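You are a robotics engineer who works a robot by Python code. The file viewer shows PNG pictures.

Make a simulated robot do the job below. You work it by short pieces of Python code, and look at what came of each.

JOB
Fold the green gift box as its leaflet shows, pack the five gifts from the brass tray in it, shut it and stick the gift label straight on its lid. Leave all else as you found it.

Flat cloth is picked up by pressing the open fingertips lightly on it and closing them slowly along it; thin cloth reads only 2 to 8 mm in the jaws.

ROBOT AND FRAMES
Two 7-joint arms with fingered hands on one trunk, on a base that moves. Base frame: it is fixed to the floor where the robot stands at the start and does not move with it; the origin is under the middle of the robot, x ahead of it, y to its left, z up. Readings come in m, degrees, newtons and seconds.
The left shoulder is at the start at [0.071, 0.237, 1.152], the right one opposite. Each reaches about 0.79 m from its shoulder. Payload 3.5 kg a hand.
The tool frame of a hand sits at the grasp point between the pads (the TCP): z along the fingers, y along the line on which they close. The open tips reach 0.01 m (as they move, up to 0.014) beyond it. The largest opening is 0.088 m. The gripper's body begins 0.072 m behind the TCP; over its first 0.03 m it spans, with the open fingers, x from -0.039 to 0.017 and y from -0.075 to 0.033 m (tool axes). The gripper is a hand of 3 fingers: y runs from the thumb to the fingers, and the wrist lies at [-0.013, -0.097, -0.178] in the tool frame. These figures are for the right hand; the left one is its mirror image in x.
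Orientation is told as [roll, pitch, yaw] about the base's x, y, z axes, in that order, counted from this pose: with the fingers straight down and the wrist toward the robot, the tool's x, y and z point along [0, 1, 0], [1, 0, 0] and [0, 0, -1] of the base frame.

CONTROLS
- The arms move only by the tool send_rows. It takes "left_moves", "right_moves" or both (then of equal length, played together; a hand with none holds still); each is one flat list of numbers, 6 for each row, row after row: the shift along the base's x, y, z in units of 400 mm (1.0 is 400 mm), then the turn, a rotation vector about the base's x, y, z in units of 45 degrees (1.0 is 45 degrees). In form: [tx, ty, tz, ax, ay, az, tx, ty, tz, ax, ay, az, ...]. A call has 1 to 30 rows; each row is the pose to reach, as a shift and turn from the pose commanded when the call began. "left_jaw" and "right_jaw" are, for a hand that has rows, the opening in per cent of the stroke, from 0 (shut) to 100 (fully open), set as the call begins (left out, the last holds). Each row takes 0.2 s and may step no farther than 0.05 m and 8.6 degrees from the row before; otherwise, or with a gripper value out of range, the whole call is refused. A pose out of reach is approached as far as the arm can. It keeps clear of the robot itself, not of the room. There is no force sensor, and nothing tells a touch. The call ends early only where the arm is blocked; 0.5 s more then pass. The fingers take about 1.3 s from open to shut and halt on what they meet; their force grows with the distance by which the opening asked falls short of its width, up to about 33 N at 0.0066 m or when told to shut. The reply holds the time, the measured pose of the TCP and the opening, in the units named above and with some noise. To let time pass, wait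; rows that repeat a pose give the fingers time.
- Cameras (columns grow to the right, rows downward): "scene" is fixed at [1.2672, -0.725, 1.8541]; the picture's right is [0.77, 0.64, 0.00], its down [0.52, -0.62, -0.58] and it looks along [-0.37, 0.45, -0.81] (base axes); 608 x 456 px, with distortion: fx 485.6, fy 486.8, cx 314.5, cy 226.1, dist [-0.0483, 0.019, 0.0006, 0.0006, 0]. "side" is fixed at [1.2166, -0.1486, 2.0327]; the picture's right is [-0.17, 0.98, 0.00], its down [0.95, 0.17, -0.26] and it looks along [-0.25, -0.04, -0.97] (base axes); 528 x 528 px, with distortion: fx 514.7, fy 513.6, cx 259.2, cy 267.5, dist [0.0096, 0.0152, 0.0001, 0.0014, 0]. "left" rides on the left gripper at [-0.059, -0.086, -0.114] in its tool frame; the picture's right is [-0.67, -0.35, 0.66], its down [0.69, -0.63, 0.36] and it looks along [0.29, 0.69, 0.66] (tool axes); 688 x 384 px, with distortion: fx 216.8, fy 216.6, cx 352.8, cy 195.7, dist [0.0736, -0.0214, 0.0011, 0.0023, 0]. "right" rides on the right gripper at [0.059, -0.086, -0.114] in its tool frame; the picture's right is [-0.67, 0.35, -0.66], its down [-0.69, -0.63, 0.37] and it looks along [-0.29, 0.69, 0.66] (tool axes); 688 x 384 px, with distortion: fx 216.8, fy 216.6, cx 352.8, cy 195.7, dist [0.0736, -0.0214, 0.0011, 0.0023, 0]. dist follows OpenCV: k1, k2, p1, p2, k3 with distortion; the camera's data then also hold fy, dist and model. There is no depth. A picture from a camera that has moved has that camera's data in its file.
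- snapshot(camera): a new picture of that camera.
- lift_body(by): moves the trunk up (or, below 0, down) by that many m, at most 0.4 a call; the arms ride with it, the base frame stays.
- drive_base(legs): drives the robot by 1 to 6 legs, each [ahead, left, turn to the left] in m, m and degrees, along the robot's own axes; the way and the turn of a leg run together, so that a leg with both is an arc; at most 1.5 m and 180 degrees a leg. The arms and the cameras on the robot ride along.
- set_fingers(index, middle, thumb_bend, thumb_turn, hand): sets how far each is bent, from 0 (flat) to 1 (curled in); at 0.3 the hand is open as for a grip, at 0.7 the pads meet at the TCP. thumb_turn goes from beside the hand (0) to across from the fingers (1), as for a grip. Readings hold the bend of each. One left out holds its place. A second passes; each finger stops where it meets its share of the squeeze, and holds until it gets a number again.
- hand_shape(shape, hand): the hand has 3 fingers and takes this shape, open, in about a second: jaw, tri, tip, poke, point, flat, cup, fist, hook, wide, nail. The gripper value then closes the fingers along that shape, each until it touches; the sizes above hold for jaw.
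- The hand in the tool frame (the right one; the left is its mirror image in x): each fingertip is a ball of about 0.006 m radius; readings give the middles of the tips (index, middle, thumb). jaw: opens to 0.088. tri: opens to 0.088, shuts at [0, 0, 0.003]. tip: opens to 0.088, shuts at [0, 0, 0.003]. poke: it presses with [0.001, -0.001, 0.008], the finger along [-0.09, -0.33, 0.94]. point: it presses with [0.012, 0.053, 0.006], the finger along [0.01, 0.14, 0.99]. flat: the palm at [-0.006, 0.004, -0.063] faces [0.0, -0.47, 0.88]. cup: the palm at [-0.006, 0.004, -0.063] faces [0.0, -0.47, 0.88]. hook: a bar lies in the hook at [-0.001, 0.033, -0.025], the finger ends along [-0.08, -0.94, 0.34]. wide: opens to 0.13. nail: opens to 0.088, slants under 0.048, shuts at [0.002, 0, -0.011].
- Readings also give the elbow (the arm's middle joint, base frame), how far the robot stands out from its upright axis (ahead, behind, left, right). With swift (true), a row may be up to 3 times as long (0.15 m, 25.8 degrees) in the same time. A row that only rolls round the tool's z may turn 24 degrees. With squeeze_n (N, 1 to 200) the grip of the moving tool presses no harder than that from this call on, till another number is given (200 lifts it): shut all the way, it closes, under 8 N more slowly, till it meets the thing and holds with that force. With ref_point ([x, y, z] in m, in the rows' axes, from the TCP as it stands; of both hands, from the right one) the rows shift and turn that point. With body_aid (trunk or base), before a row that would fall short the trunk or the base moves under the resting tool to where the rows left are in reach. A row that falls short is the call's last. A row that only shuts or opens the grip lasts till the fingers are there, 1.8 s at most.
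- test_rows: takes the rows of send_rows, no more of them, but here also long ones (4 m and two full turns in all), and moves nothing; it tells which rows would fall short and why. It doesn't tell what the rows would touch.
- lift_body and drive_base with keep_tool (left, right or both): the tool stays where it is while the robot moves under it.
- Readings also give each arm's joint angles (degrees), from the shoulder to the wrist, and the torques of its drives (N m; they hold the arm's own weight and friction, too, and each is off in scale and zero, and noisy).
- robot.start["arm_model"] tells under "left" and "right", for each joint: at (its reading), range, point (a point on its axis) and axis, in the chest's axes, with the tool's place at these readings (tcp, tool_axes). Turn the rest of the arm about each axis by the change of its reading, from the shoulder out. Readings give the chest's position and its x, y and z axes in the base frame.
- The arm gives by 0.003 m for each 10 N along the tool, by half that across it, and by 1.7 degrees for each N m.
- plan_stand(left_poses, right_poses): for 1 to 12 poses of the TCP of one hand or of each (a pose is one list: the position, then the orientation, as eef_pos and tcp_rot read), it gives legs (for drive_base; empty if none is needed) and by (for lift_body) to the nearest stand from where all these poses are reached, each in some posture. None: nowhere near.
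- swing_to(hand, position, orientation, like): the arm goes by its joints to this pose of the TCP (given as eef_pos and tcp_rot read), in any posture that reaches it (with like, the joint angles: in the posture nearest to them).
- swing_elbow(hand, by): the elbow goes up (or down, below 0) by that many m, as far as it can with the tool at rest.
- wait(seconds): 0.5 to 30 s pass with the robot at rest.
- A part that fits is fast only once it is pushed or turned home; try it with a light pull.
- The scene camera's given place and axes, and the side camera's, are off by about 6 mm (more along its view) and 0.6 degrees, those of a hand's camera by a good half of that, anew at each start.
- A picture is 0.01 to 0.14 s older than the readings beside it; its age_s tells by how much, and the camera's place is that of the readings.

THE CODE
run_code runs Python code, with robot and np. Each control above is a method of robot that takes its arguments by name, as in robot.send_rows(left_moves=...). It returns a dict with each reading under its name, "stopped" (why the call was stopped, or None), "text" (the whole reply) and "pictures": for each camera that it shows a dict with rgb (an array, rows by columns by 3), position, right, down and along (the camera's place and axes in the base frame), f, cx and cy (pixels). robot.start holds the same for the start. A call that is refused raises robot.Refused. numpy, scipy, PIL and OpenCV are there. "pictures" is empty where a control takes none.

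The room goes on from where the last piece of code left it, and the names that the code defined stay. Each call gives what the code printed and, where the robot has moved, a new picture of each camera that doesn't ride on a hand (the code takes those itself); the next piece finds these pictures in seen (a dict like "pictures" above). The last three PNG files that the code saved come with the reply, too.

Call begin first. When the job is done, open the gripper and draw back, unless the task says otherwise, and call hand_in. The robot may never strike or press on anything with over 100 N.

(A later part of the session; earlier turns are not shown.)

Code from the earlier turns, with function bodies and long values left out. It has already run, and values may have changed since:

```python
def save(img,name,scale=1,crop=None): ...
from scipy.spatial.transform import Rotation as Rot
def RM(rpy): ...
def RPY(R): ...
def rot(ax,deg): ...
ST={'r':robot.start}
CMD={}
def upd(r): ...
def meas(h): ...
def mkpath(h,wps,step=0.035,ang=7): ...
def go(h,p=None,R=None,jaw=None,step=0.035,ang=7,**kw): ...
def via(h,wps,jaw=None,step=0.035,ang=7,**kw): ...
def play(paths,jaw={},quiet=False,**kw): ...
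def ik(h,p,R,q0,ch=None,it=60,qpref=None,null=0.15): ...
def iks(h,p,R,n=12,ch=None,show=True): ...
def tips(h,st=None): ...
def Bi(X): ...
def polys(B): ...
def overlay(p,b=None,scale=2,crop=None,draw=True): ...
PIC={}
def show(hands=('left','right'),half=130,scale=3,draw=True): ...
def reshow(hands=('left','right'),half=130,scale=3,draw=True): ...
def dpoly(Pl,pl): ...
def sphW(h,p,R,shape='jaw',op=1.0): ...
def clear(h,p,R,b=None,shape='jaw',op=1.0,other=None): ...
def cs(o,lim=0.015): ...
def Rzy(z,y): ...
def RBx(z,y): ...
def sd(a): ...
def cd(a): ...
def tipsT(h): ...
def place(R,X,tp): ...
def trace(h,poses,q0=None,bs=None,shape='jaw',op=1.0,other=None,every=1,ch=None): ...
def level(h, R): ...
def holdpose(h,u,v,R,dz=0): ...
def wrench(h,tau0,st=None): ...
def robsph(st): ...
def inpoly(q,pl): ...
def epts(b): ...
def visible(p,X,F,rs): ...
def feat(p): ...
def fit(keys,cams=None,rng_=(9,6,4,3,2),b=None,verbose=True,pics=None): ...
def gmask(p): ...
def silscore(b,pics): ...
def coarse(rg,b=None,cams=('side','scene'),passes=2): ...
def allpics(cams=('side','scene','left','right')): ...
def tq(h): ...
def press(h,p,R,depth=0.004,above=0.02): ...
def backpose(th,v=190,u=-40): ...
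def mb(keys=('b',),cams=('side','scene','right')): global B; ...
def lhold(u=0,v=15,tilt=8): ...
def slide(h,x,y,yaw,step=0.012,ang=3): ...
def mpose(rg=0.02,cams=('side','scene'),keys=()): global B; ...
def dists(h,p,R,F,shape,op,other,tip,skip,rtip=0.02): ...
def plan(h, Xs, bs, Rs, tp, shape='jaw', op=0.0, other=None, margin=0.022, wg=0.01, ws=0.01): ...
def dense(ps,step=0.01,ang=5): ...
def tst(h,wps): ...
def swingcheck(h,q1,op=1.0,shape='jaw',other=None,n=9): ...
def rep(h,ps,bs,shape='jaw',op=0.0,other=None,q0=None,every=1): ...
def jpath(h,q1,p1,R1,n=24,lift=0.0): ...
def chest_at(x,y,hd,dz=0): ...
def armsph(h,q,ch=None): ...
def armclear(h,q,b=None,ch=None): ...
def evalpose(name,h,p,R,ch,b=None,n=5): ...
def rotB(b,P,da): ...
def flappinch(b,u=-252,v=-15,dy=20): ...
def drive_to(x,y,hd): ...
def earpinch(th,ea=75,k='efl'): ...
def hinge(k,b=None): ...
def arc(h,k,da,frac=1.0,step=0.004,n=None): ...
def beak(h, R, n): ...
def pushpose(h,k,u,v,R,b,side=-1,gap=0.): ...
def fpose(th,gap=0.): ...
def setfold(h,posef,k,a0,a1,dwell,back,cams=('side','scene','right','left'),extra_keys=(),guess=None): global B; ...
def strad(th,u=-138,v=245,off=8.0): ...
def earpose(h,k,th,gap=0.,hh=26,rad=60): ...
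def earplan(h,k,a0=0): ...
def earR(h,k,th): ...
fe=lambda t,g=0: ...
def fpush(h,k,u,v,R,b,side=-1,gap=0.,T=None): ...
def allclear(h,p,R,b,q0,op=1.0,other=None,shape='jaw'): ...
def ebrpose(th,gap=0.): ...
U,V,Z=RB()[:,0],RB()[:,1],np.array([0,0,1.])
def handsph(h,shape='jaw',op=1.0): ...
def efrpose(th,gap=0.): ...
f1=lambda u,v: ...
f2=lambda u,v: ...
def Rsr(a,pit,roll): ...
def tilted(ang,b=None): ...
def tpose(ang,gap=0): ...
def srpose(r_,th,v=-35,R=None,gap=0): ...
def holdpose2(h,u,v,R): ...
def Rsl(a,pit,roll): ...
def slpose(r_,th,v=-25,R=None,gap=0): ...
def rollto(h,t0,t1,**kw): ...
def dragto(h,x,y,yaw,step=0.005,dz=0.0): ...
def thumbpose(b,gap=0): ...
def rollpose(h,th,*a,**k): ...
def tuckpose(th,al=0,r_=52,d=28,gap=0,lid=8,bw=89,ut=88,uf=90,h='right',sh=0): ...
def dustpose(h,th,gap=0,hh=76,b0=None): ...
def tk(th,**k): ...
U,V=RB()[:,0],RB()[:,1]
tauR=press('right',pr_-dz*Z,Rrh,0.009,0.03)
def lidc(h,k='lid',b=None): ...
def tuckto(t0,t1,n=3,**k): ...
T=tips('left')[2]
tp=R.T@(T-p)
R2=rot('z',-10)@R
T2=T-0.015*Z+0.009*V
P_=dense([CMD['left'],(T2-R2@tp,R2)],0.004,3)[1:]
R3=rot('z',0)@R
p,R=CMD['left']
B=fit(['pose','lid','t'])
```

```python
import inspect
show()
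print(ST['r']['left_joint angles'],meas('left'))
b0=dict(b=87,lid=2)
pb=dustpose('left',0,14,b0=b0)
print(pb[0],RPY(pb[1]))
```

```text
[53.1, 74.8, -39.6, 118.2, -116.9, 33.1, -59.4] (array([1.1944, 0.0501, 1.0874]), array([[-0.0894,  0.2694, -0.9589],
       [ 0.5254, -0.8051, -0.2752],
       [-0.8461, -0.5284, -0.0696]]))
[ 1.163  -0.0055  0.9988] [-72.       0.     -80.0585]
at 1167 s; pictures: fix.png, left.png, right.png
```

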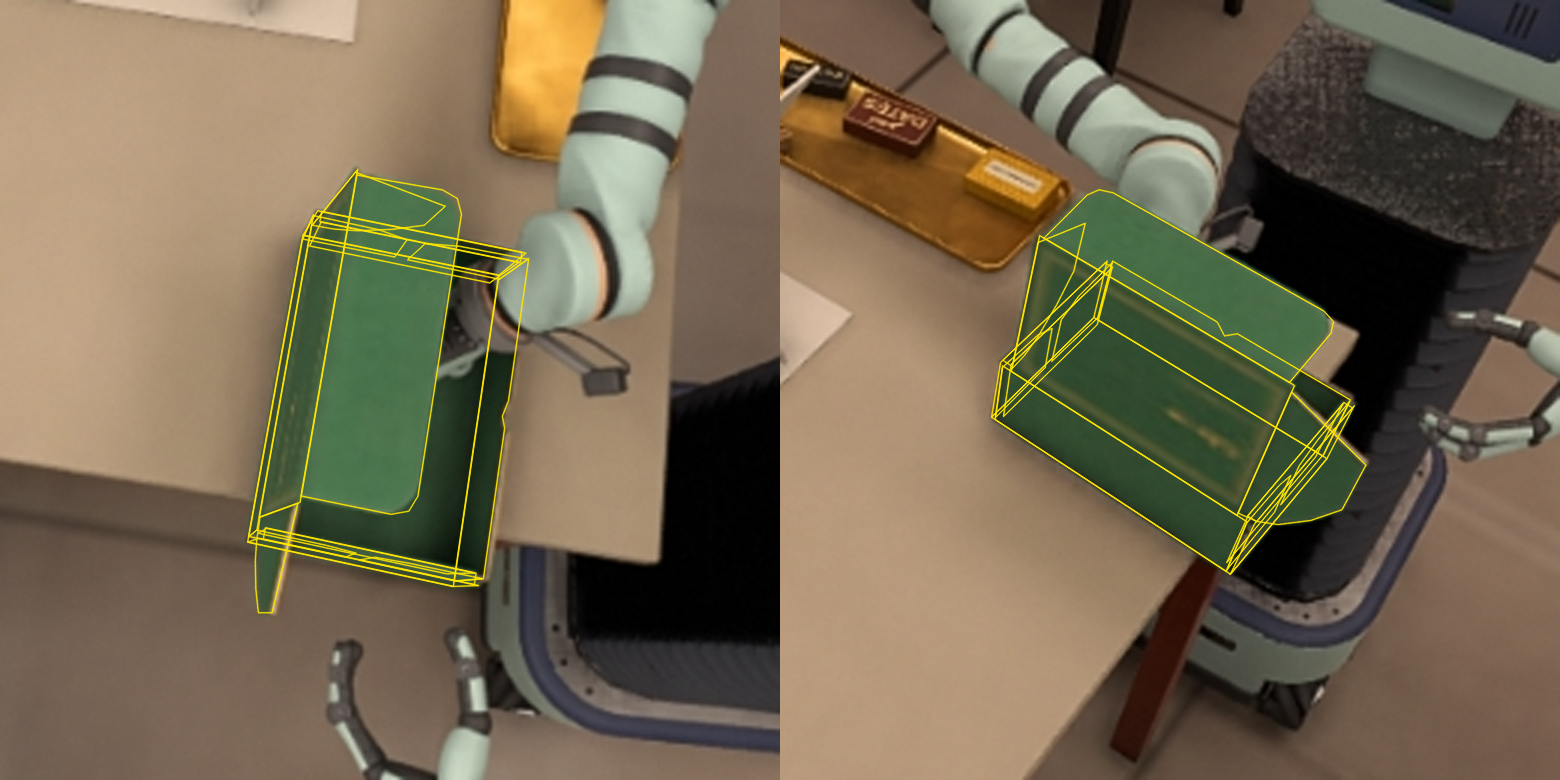

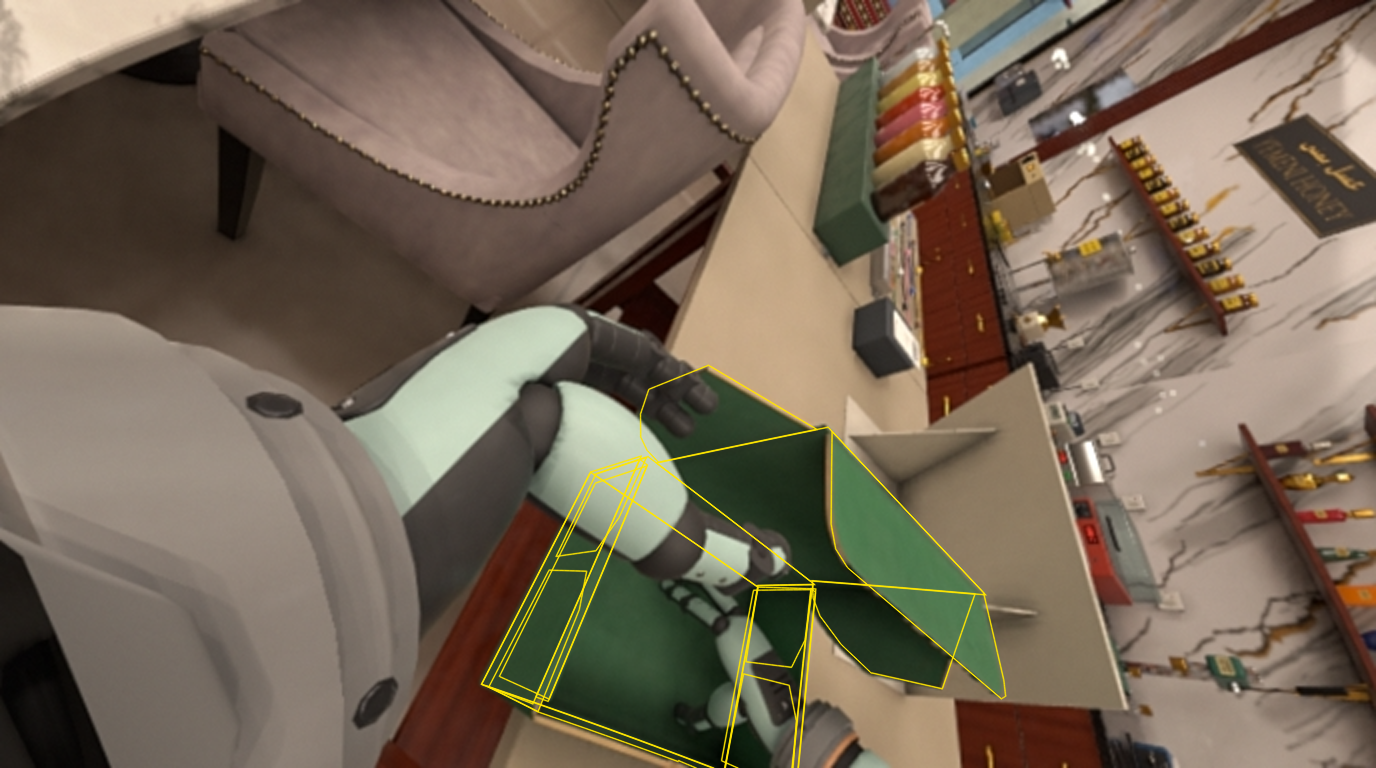

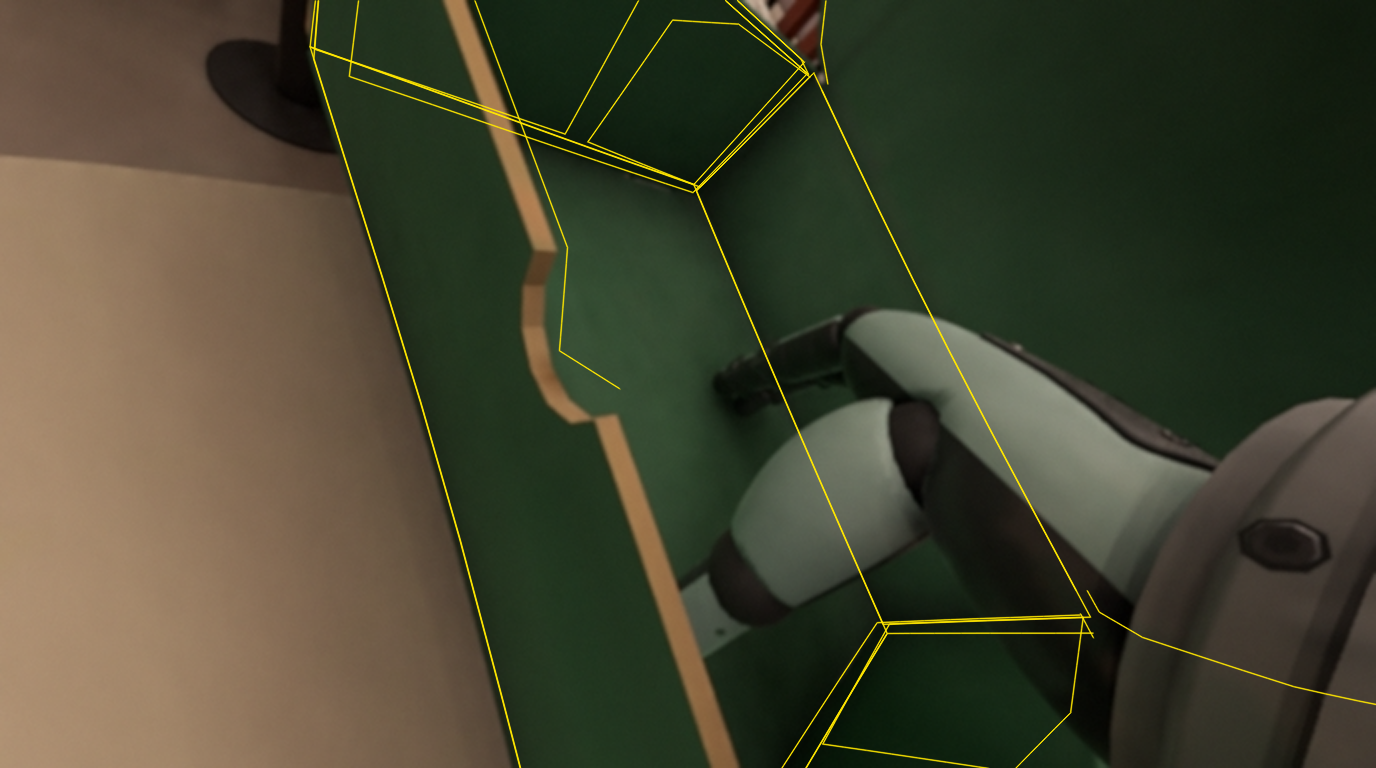

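```python
pR,RR=meas('right')
for ld in (4.6,10,16,20):
    print(ld,cs(clear('right',pR,RR,dict(B,lid=ld)),0.04),cs(armclear('right',np.array(ST['r']['right_joint angles']),dict(B,lid=ld)),0.05))
pa=(pb[0]-U*0.05,pb[1])
print(U,V)
iks('left',*pa)
ths=list(range(0,115,5))+[114]
ps=[dustpose('left',t,0,b0=b0) for t in ths]
oth=sphW('right',pR,RR,'jaw',1.0)
q,e,_=ik('left',*pa,np.array(ST['r']['left_joint angles']),None,it=80);print(q,e)
rep('left',[pa,pb]+ps,[dict(B,dl=0,**b0)]*2+[dict(B,dl=t,**b0) for t in ths],op=1.0,other=oth,q0=q,every=3)
```

```text
4.6 {'base': -2, 'f': 18, 'b': 34, 'table': 1} {}
10 {'base': -2, 'f': 18, 'b': 34, 'dr': 35, 'table': 1} {'At': 43, 'Adr': 43}
16 {'base': -2, 'f': 18, 'b': 34, 't': 24, 'dr': 25, 'table': 1} {'At': 25, 'Adr': 32}
20 {'base': -2, 'f': 18, 'b': 34, 't': 12, 'dr': 18, 'table': 1} {'At': 13, 'Adr': 27}
[-0.9994  0.0349  0.    ] [-0.0349 -0.9994  0.    ]
   [ 41  51 -26  95  97 -34  59] margin 49 elbow [1.48 0.38 1.  ] 
   [ 75  71 -83  96  54  10 107] margin 48 elbow [1.5  0.35 1.15] 
   [  80   71  -90   96 -110  -13  -76] margin 48 elbow [1.5  0.34 1.16] 
   [  49   61  -43   95  -83   19 -137] margin 35 elbow [1.5  0.37 1.05] (from now)
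[  49.0842   61.2268  -43.0646   95.4709  -83.1549   19.2085 -137.324 ] 1.2109046995865092e-12
0 z [ 0.93  0.2  -0.31] y [-0.21  0.98 -0.  ] [  49   61  -43   95  -83   19 -137]  elb [1.5  0.37 1.05] {} {}
3 z [ 0.93  0.2  -0.31] y [-0.21  0.98  0.  ] [  51   60  -47  104 -122   17  -97]  elb [1.49 0.37 1.05] {'dl': -2} {}
6 z [ 0.93  0.22 -0.31] y [-0.23  0.97  0.  ] [  46   59  -42  108 -129   21  -94]  elb [1.5  0.38 1.03] {'dl': 3} {}
9 z [ 0.92  0.24 -0.31] y [-0.25  0.97  0.  ] [  41   57  -36  111 -136   27  -93]  elb [1.49 0.39 1.01] {'dl': 2} {}
12 z [ 0.92  0.25 -0.31] y [-0.26  0.96  0.  ] [  37   54  -32  115 -142   32  -93]  elb [1.49 0.4  1.  ] {'dl': 2} {}
15 z [ 0.91  0.26 -0.31] y [-0.28  0.96 -0.  ] [  35   50  -29  118 -148   37  -93]  elb [1.48 0.4  0.98] {'dl': 2} {}
18 z [ 0.91  0.26 -0.31] y [-0.28  0.96 -0.  ] [  34   47  -28  119 -151   40  -94]  elb [1.47 0.4  0.96] {'dl': 2} {}
21 z [ 0.91  0.26 -0.31] y [-0.28  0.96 -0.  ] [  34   44  -28  120 -154   43  -95]  elb [1.45 0.4  0.95] {'dl': 1} {}
24 z [ 0.91  0.26 -0.31] y [-0.28  0.96 -0.  ] [  34   41  -29  120 -157   46  -95]  elb [1.44 0.4  0.95] {'dl': 1} {}
25 z [ 0.91  0.26 -0.31] y [-0.28  0.96 -0.  ] [  35   41  -29  119 -158   46  -95]  elb [1.44 0.39 0.94] {'dl': 1} {}
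at 1167 s; pictures: none, as the robot has not moved
```

```python
p0,R0=meas('left')
w1=(np.array([1.24,0.03,1.06]),R0)
path=mkpath('left',[w1,pa],0.03,7)
rep('left',path,None,op=1.0,other=oth,every=2)
tst('left',[w1,pa,pb]+ps[::3]+[ps[-1]])
play({'left':path},{'left':100})
go('left',*pb,step=0.015)
show(hands=('left',))
```

```text
0 z [ 0.95  0.31 -0.07] y [-0.3   0.79 -0.53] [  53   76  -42  114 -108   29  -68]  elb [1.53 0.4  1.12] {} {}
2 z [ 0.95  0.28 -0.11] y [-0.3   0.84 -0.45] [ 52  75 -45 108 -95  23 -87]  elb [1.53 0.4  1.11] {} {}
4 z [ 0.95  0.24 -0.18] y [-0.28  0.92 -0.27] [  53   71  -48  103  -92   19 -103]  elb [1.52 0.39 1.09] {} {}
6 z [ 0.94  0.21 -0.27] y [-0.24  0.97 -0.09] [  51   65  -47   98  -85   17 -125]  elb [1.51 0.38 1.07] {} {}
7 z [ 0.93  0.2  -0.31] y [-0.21  0.98  0.  ] [  49   62  -44   95  -82   19 -138]  elb [1.5  0.37 1.05] {} {}
every row is in reach
left [ 1.2134 -0.0087  0.9978] [-72.2, -0.4, -79.9] w 0.0872 err [ 0.4 -1.5 -1. ] 93.9 q [  47   60  -40   96  -85   21 -138]
left [ 1.1639 -0.0063  0.9982] [-72.2, -0.3, -79.8] w 0.0872 err [ 0.9 -0.8 -0.6] 93.8 q [  51   57  -46   99 -112   18 -109]
at 1174 s; pictures: scene, side, fix.png, left.png
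```

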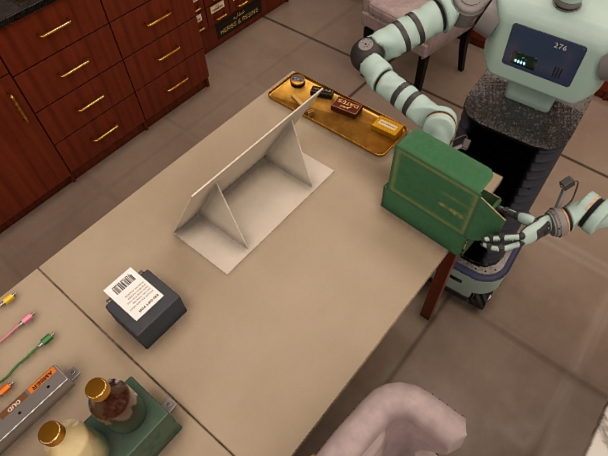

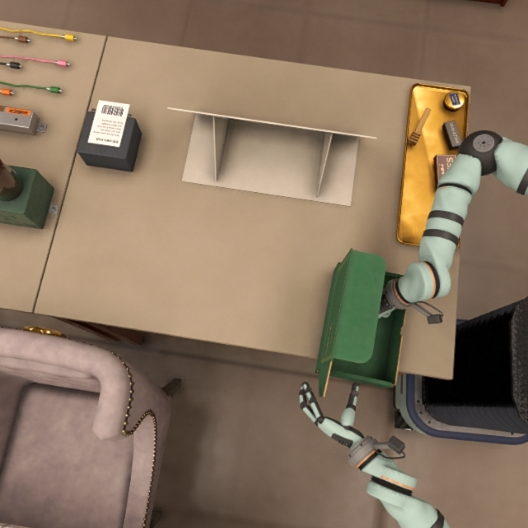

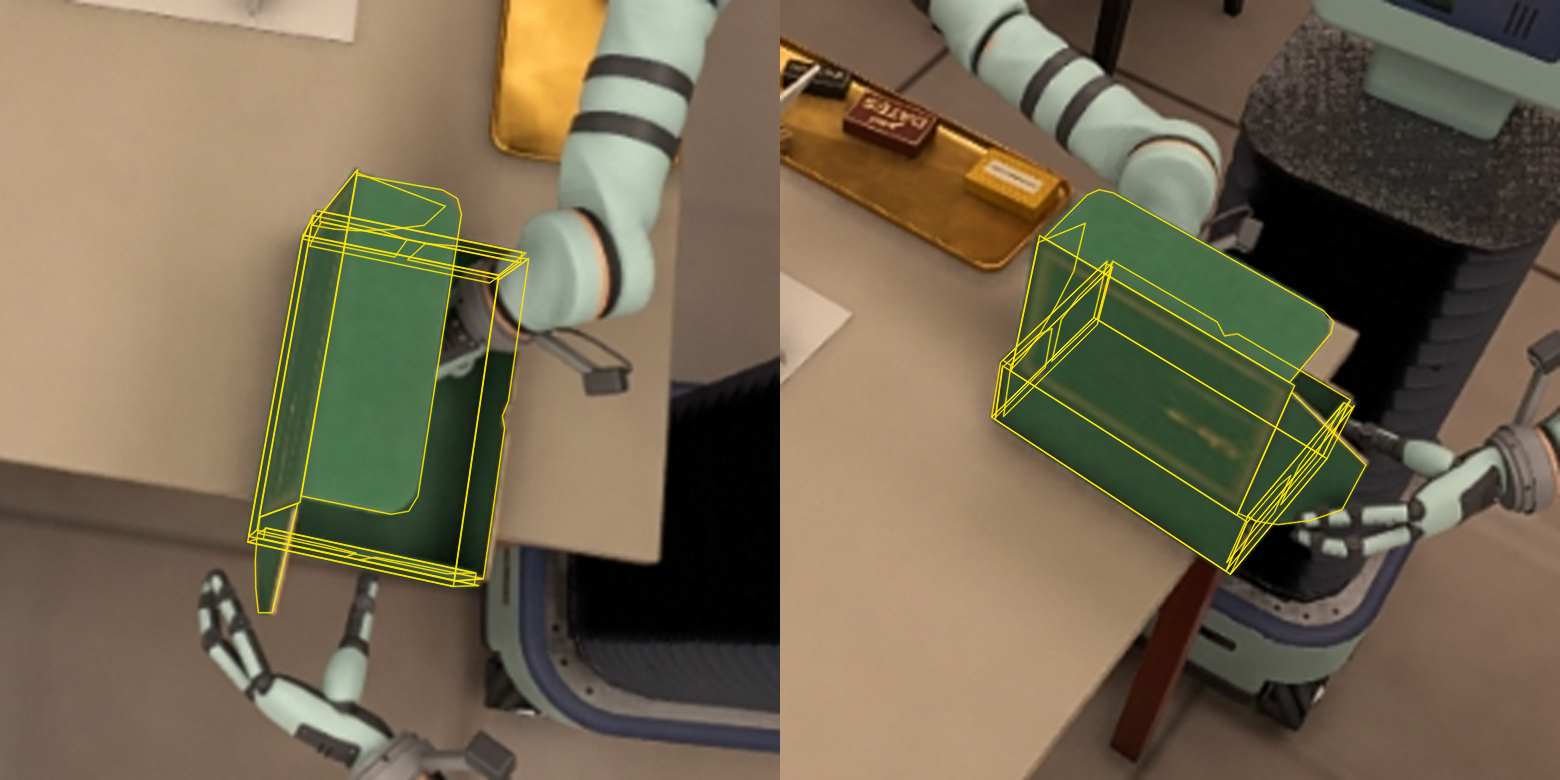

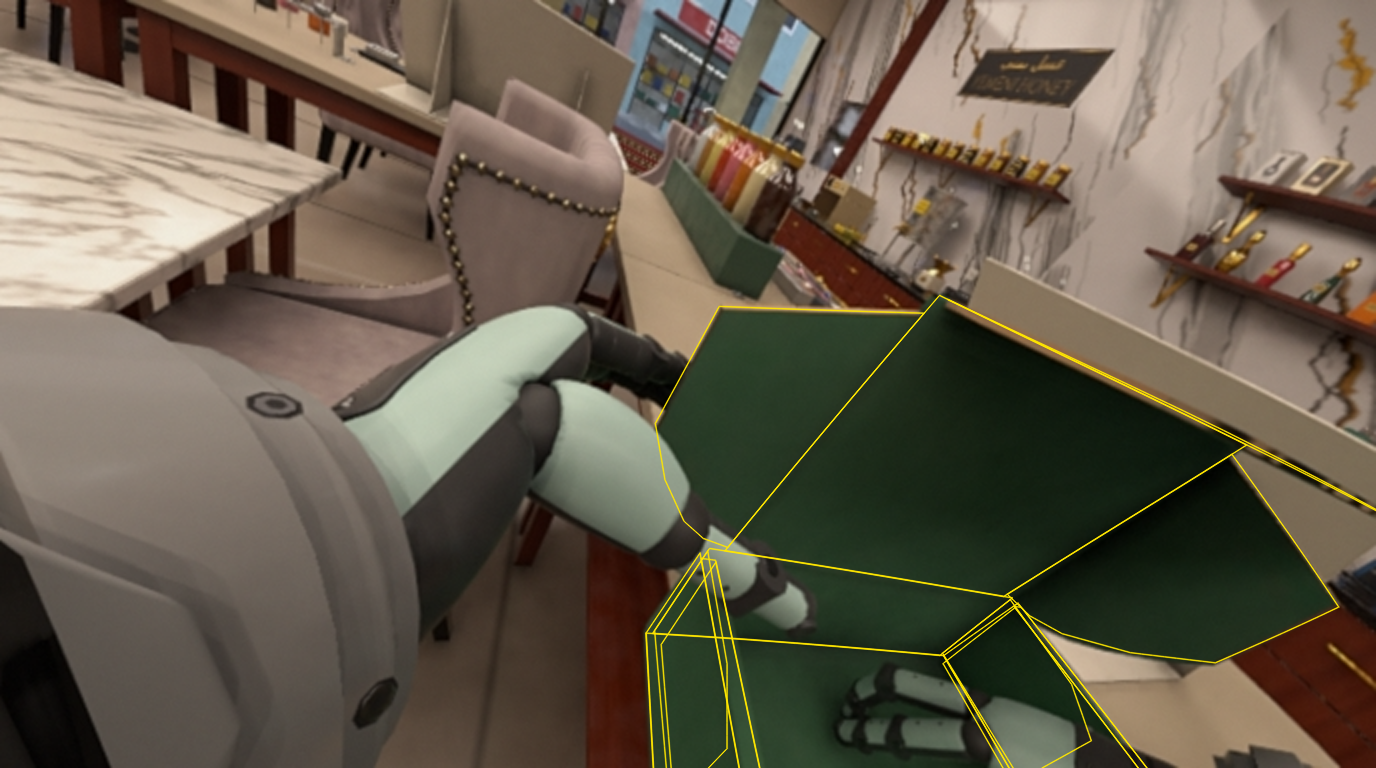

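```python
p,R=meas('left'); print(R); print(pb[1]); print(CMD['left'][1]); print(RM(ST['r']['left_tcp_rot']))
print(np.degrees(Rot.from_matrix(R@pb[1].T).magnitude()))
```

```text
[[-0.6499 -0.6903 -0.318 ]
 [-0.0301 -0.3947  0.9183]
 [-0.7594  0.6064  0.2357]]
[[ 0.3044  0.1726 -0.9368]
 [ 0.0533 -0.985  -0.1642]
 [-0.9511 -0.     -0.309 ]]
[[ 0.3044  0.1726 -0.9368]
 [ 0.0533 -0.985  -0.1642]
 [-0.9511  0.     -0.309 ]]
[[-0.6499 -0.6903 -0.318 ]
 [-0.0301 -0.3947  0.9183]
 [-0.7594  0.6064  0.2357]]
93.82253139629965
at 1174 s; pictures: none, as the robot has not moved
```

```python
R0=np.array([[0,1,0],[1,0,0],[0,0,-1.]])
p,R=meas('left');print(np.degrees(Rot.from_matrix(R@pb[1].T).magnitude()))
play({'left':ps[:17]})
B['dl']=78
show(hands=('left',))
B=coarse({'dl':20,'lid':12});B=fit(['lid','dl','t','dr'],cams=('side','scene','left'));reshow(('left',))
print(wrench('right',tauR))
```

```text
0.4433183623663849
left [1.1356 0.0636 0.9979] [-72.1, -0.4, -75.8] w 0.0842 err [ 3.7 -2.9 -2.2] 0.5 q [  35   50  -31  120 -152   38  -89]
coarse {'dl': 62.0, 'lid': 13.581}
fit lid 9.4(±0.1), dl 68.0(±0.8), t 82.8(±0.4), dr 83.9(±2.1)
[  0.029    0.7058 -18.4625]
at 1180 s; pictures: scene, side, fix.png, left.png
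```

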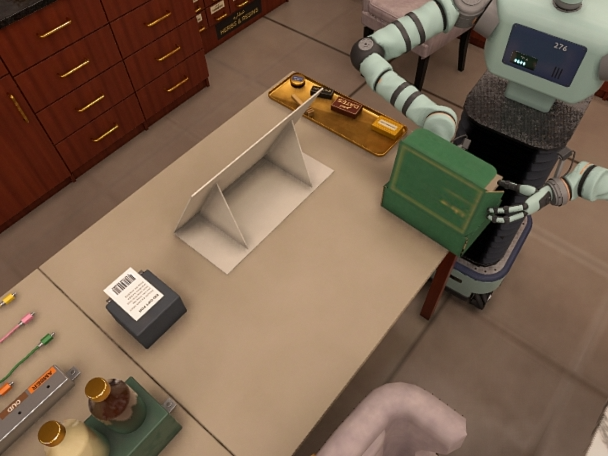

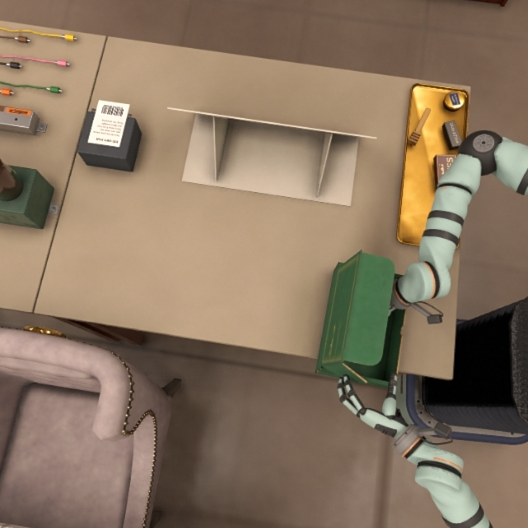

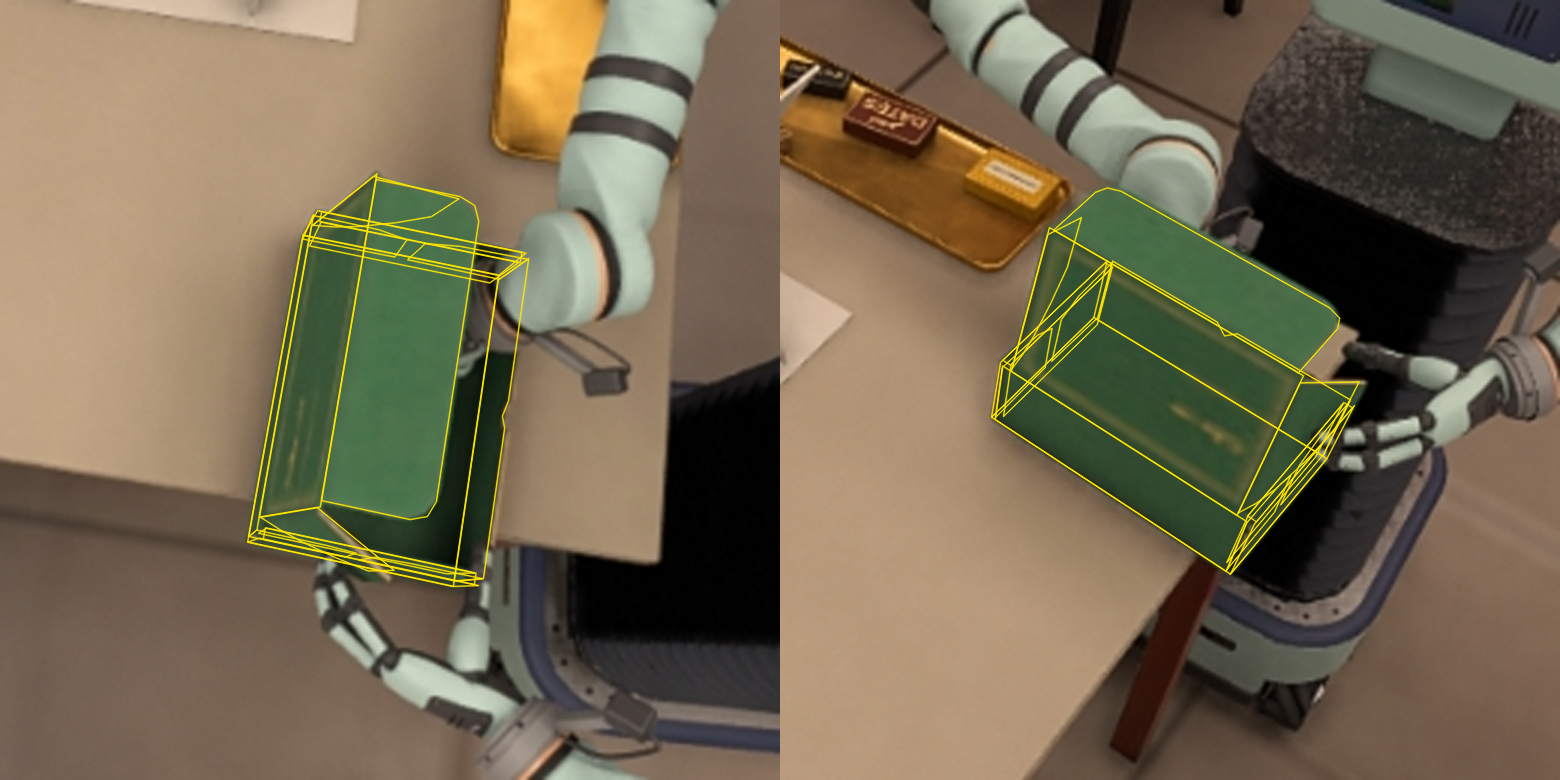

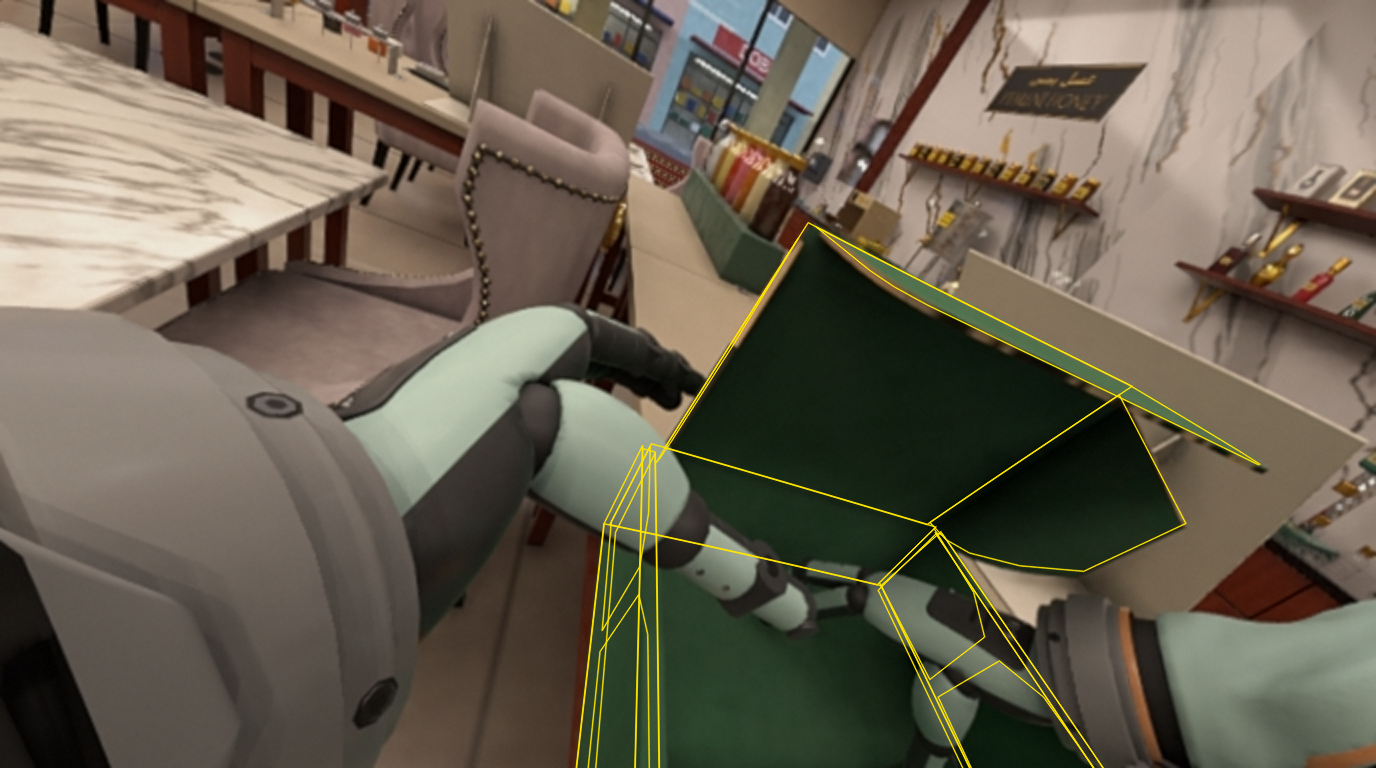

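```python
print(tips('left'), [np.round(Bi(t),1) for t in tips('left')])
b0=dict(b=87,lid=7)
play({'left':dense([CMD['left']]+[dustpose('left',t,0,b0=b0) for t in (80,85,90,95,100)],0.006)[1:]})
B['dl']=95
show(hands=('left',))
B=coarse({'dl':20,'lid':12});B=fit(['lid','dl','t'],cams=('side','scene','left'));reshow(('left',))
print(wrench('right',tauR),[np.round(Bi(t),1) for t in tips('left')])
```

```text
[[1.1447 0.0157 1.003 ]
 [1.1476 0.0164 0.9883]
 [1.1225 0.1118 0.9976]] [array([-131.2,   37.2,  150.5]), array([-134. ,   36.3,  135.8]), array([-105.5,  -58. ,  145.1])]
left [1.117  0.0743 0.9925] [-72.1, -0.5, -75.9] w 0.0847 err [ 2.1 -1.2 -3.1] 0.5 q [  34   47  -31  121 -158   41  -88]
coarse {'dl': 109.0, 'lid': 16.023}
fit lid 9.8(±0.1), dl 103.3(±1.0), t 81.6(±0.4)
[ -0.6044   1.6258 -17.7479] [array([-106.2,   18.7,  144. ]), array([-115.1,   27.5,  130.3]), array([-86.7, -68.1, 139.6])]
at 1185 s; pictures: scene, side, fix.png, left.png
```

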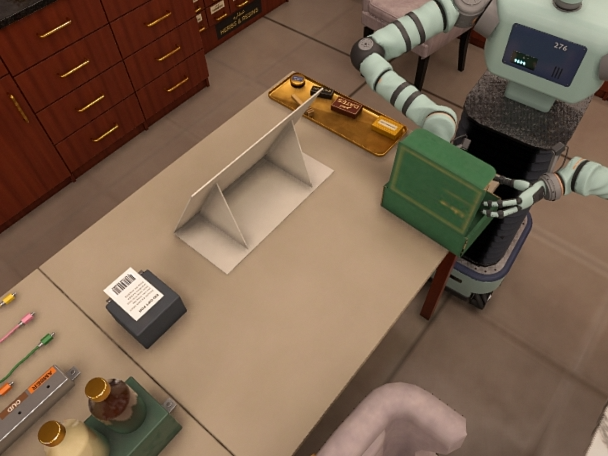

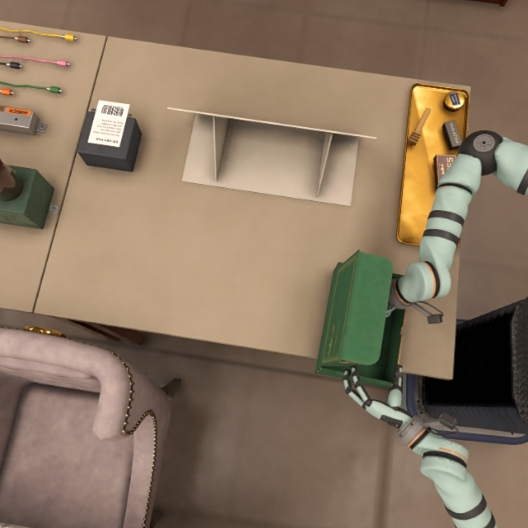

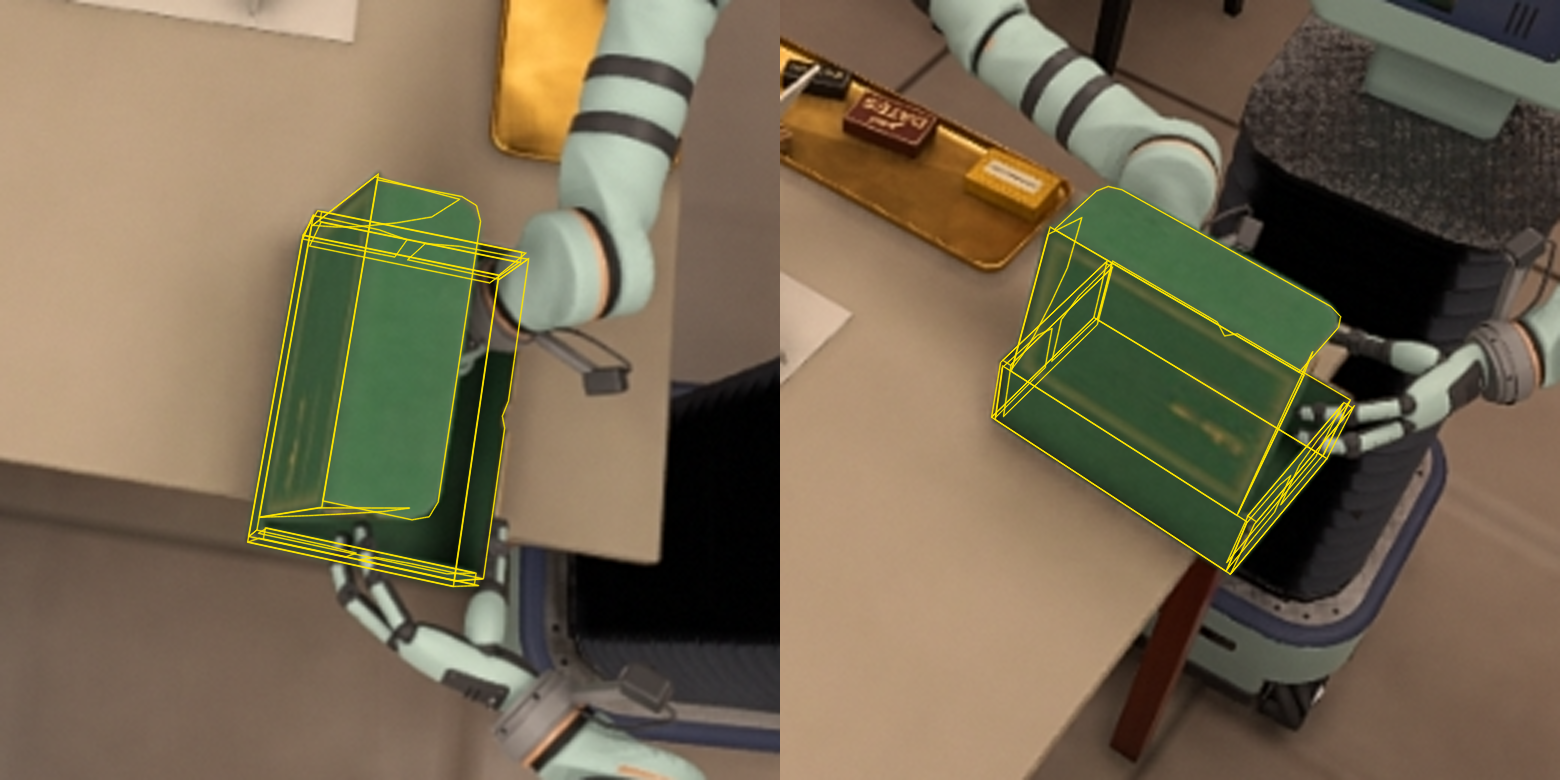

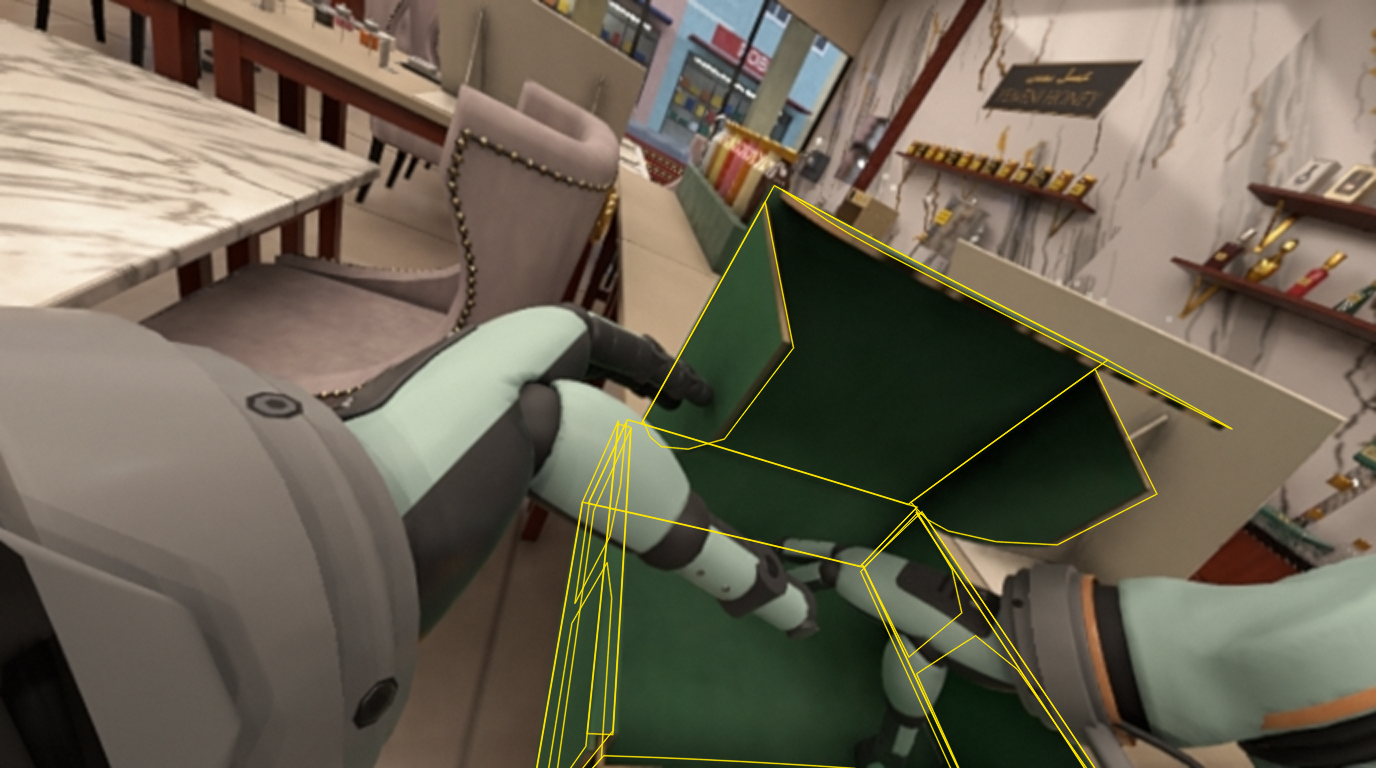

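```python
play({'left':dense([CMD['left']]+[dustpose('left',t,0,b0=b0) for t in (105,110,115)],0.006)[1:]})
B['dl']=117
show(hands=('left',))
B=fit(['lid','dl','t'],cams=('side','scene','left'))
reshow(('left',))
print([np.round(Bi(t),1) for t in tips('left')])
```

```text
left [1.1047 0.0705 0.9934] [-72.2, -0.5, -76.0] w 0.0804 err [ 2.5 -2.9 -2.4] 0.5 q [  35   45  -32  121 -160   42  -88]
fit lid 6.0(±0.1), dl 118.1(±1.8), t 82.6(±0.4)
[array([-94.5,  22.4, 143.8]), array([-102.9,   31.7,  131.2]), array([-74.6, -63.9, 140.5])]
at 1188 s; pictures: scene, side, fix.png, left.png
```

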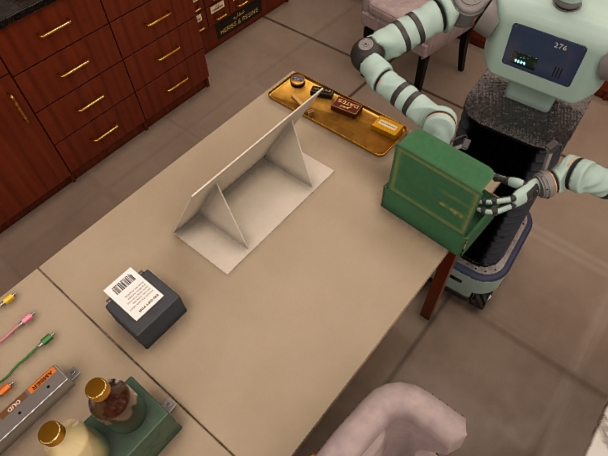

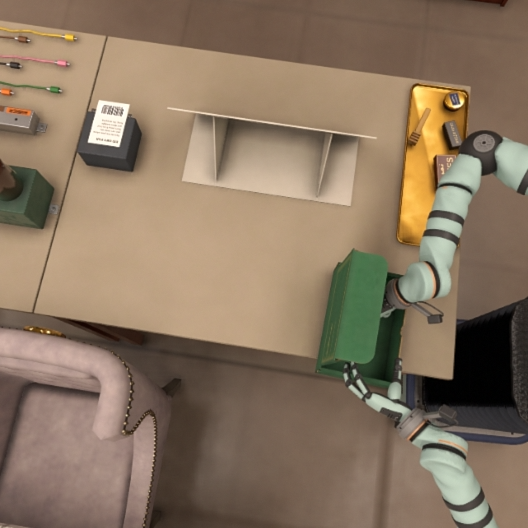

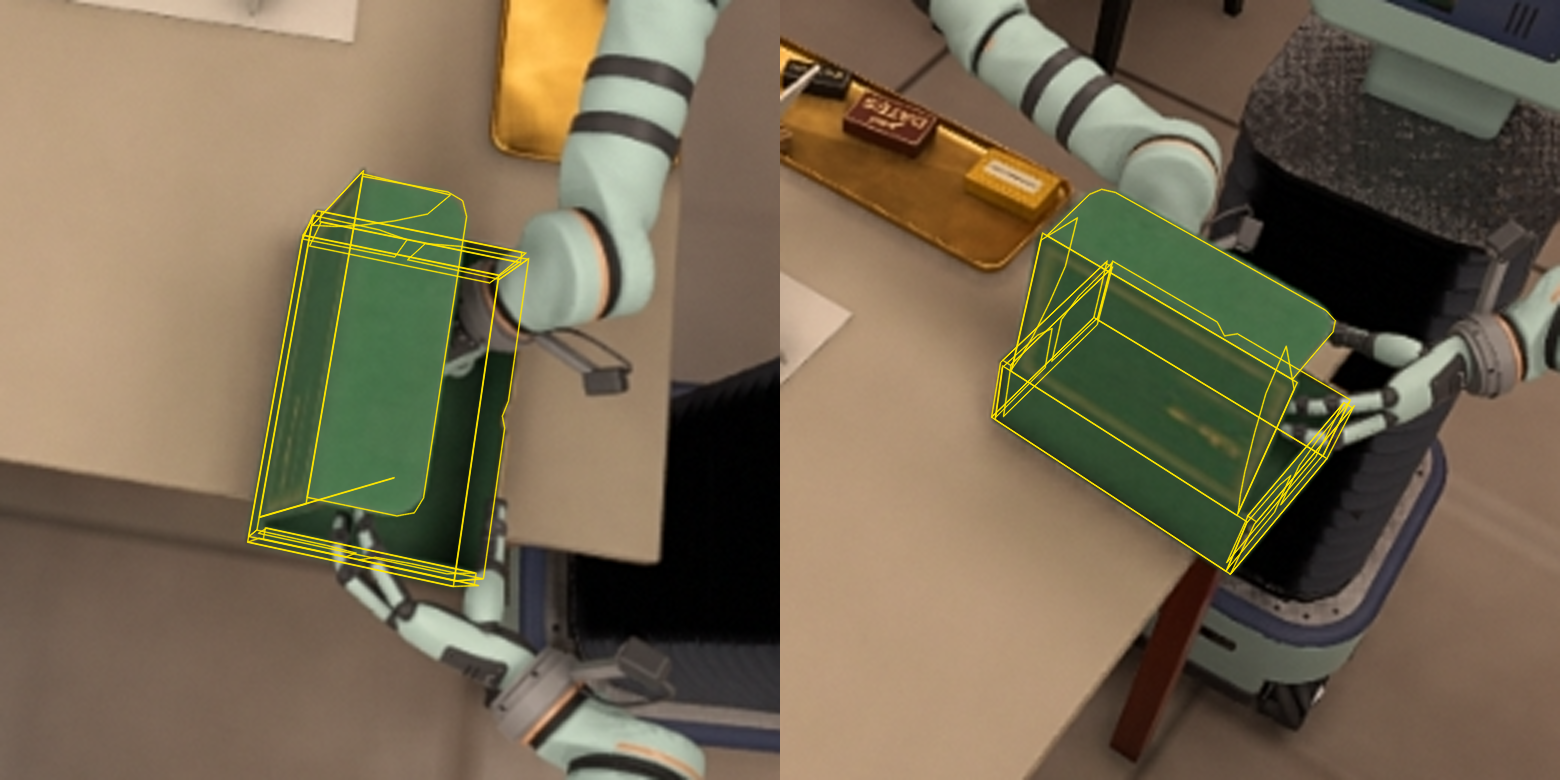

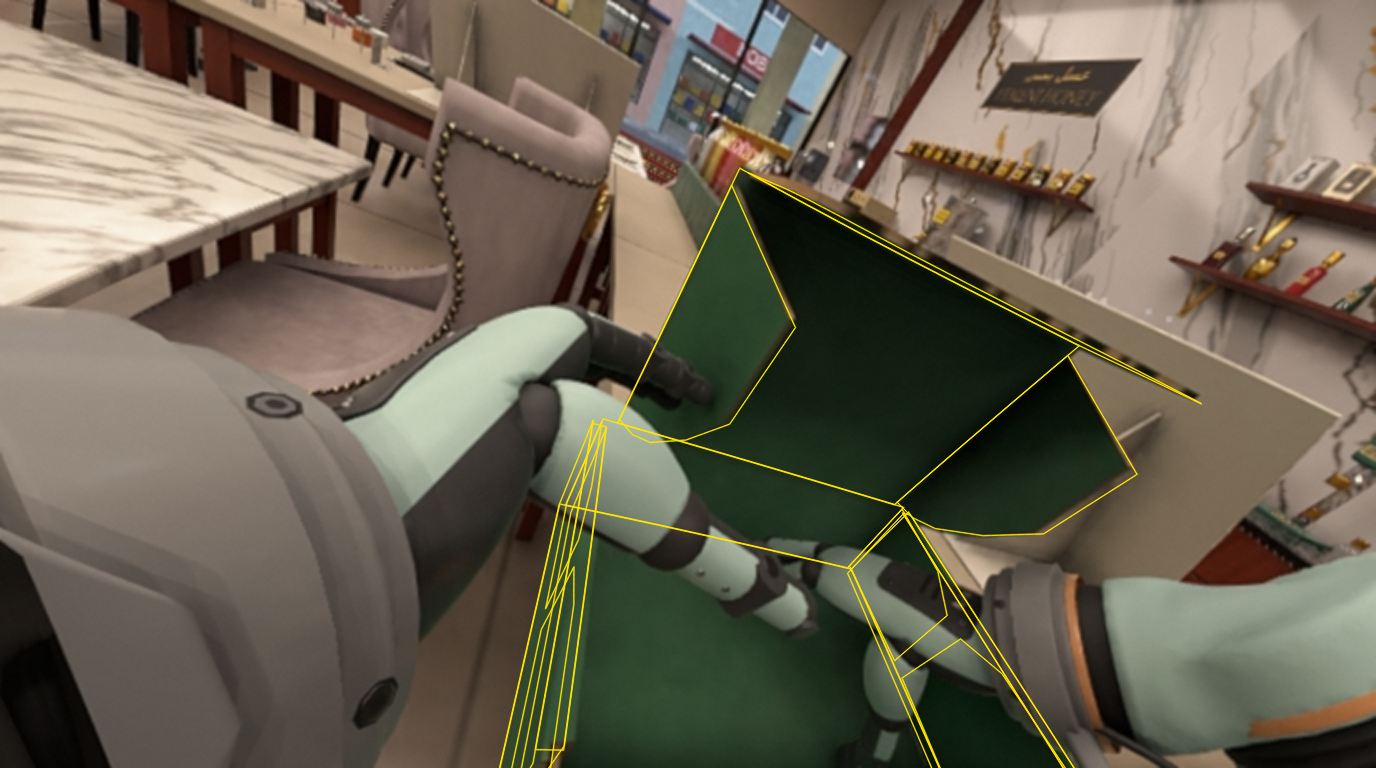

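```python
upd(robot.wait(seconds=10))
ret=[dustpose('left',t,g,b0=dict(b=87,lid=6)) for t,g in ((105,0),(95,2),(85,6),(80,14))]
play({'left':dense([CMD['left']]+ret,0.008)[1:]})
go('left',CMD['left'][0]-U*0.03)
B['dl']=93
show(hands=('left','right'))
B=fit(['lid','dl','t','dr'],cams=('side','scene','left','right'))
reshow(('left','right'))
```

```text
left [1.1486 0.0679 0.995 ] [-72.0, -0.4, -76.1] w 0.0822 err [ 2.8 -0.9 -1.8] 0.4 q [  34   53  -30  119 -149   34  -90]
left [1.1777 0.067  0.9955] [-72.0, -0.4, -76.1] w 0.0822 err [ 1.9 -0.8 -1.3] 0.4 q [  33   59  -30  118 -140   28  -92]
fit lid 2.9(±0.1), dl 88.6(±0.7), t 84.8(±0.4), dr 93.5(±1.3)
at 1205 s; pictures: scene, side, fix.png, left.png, right.png
```

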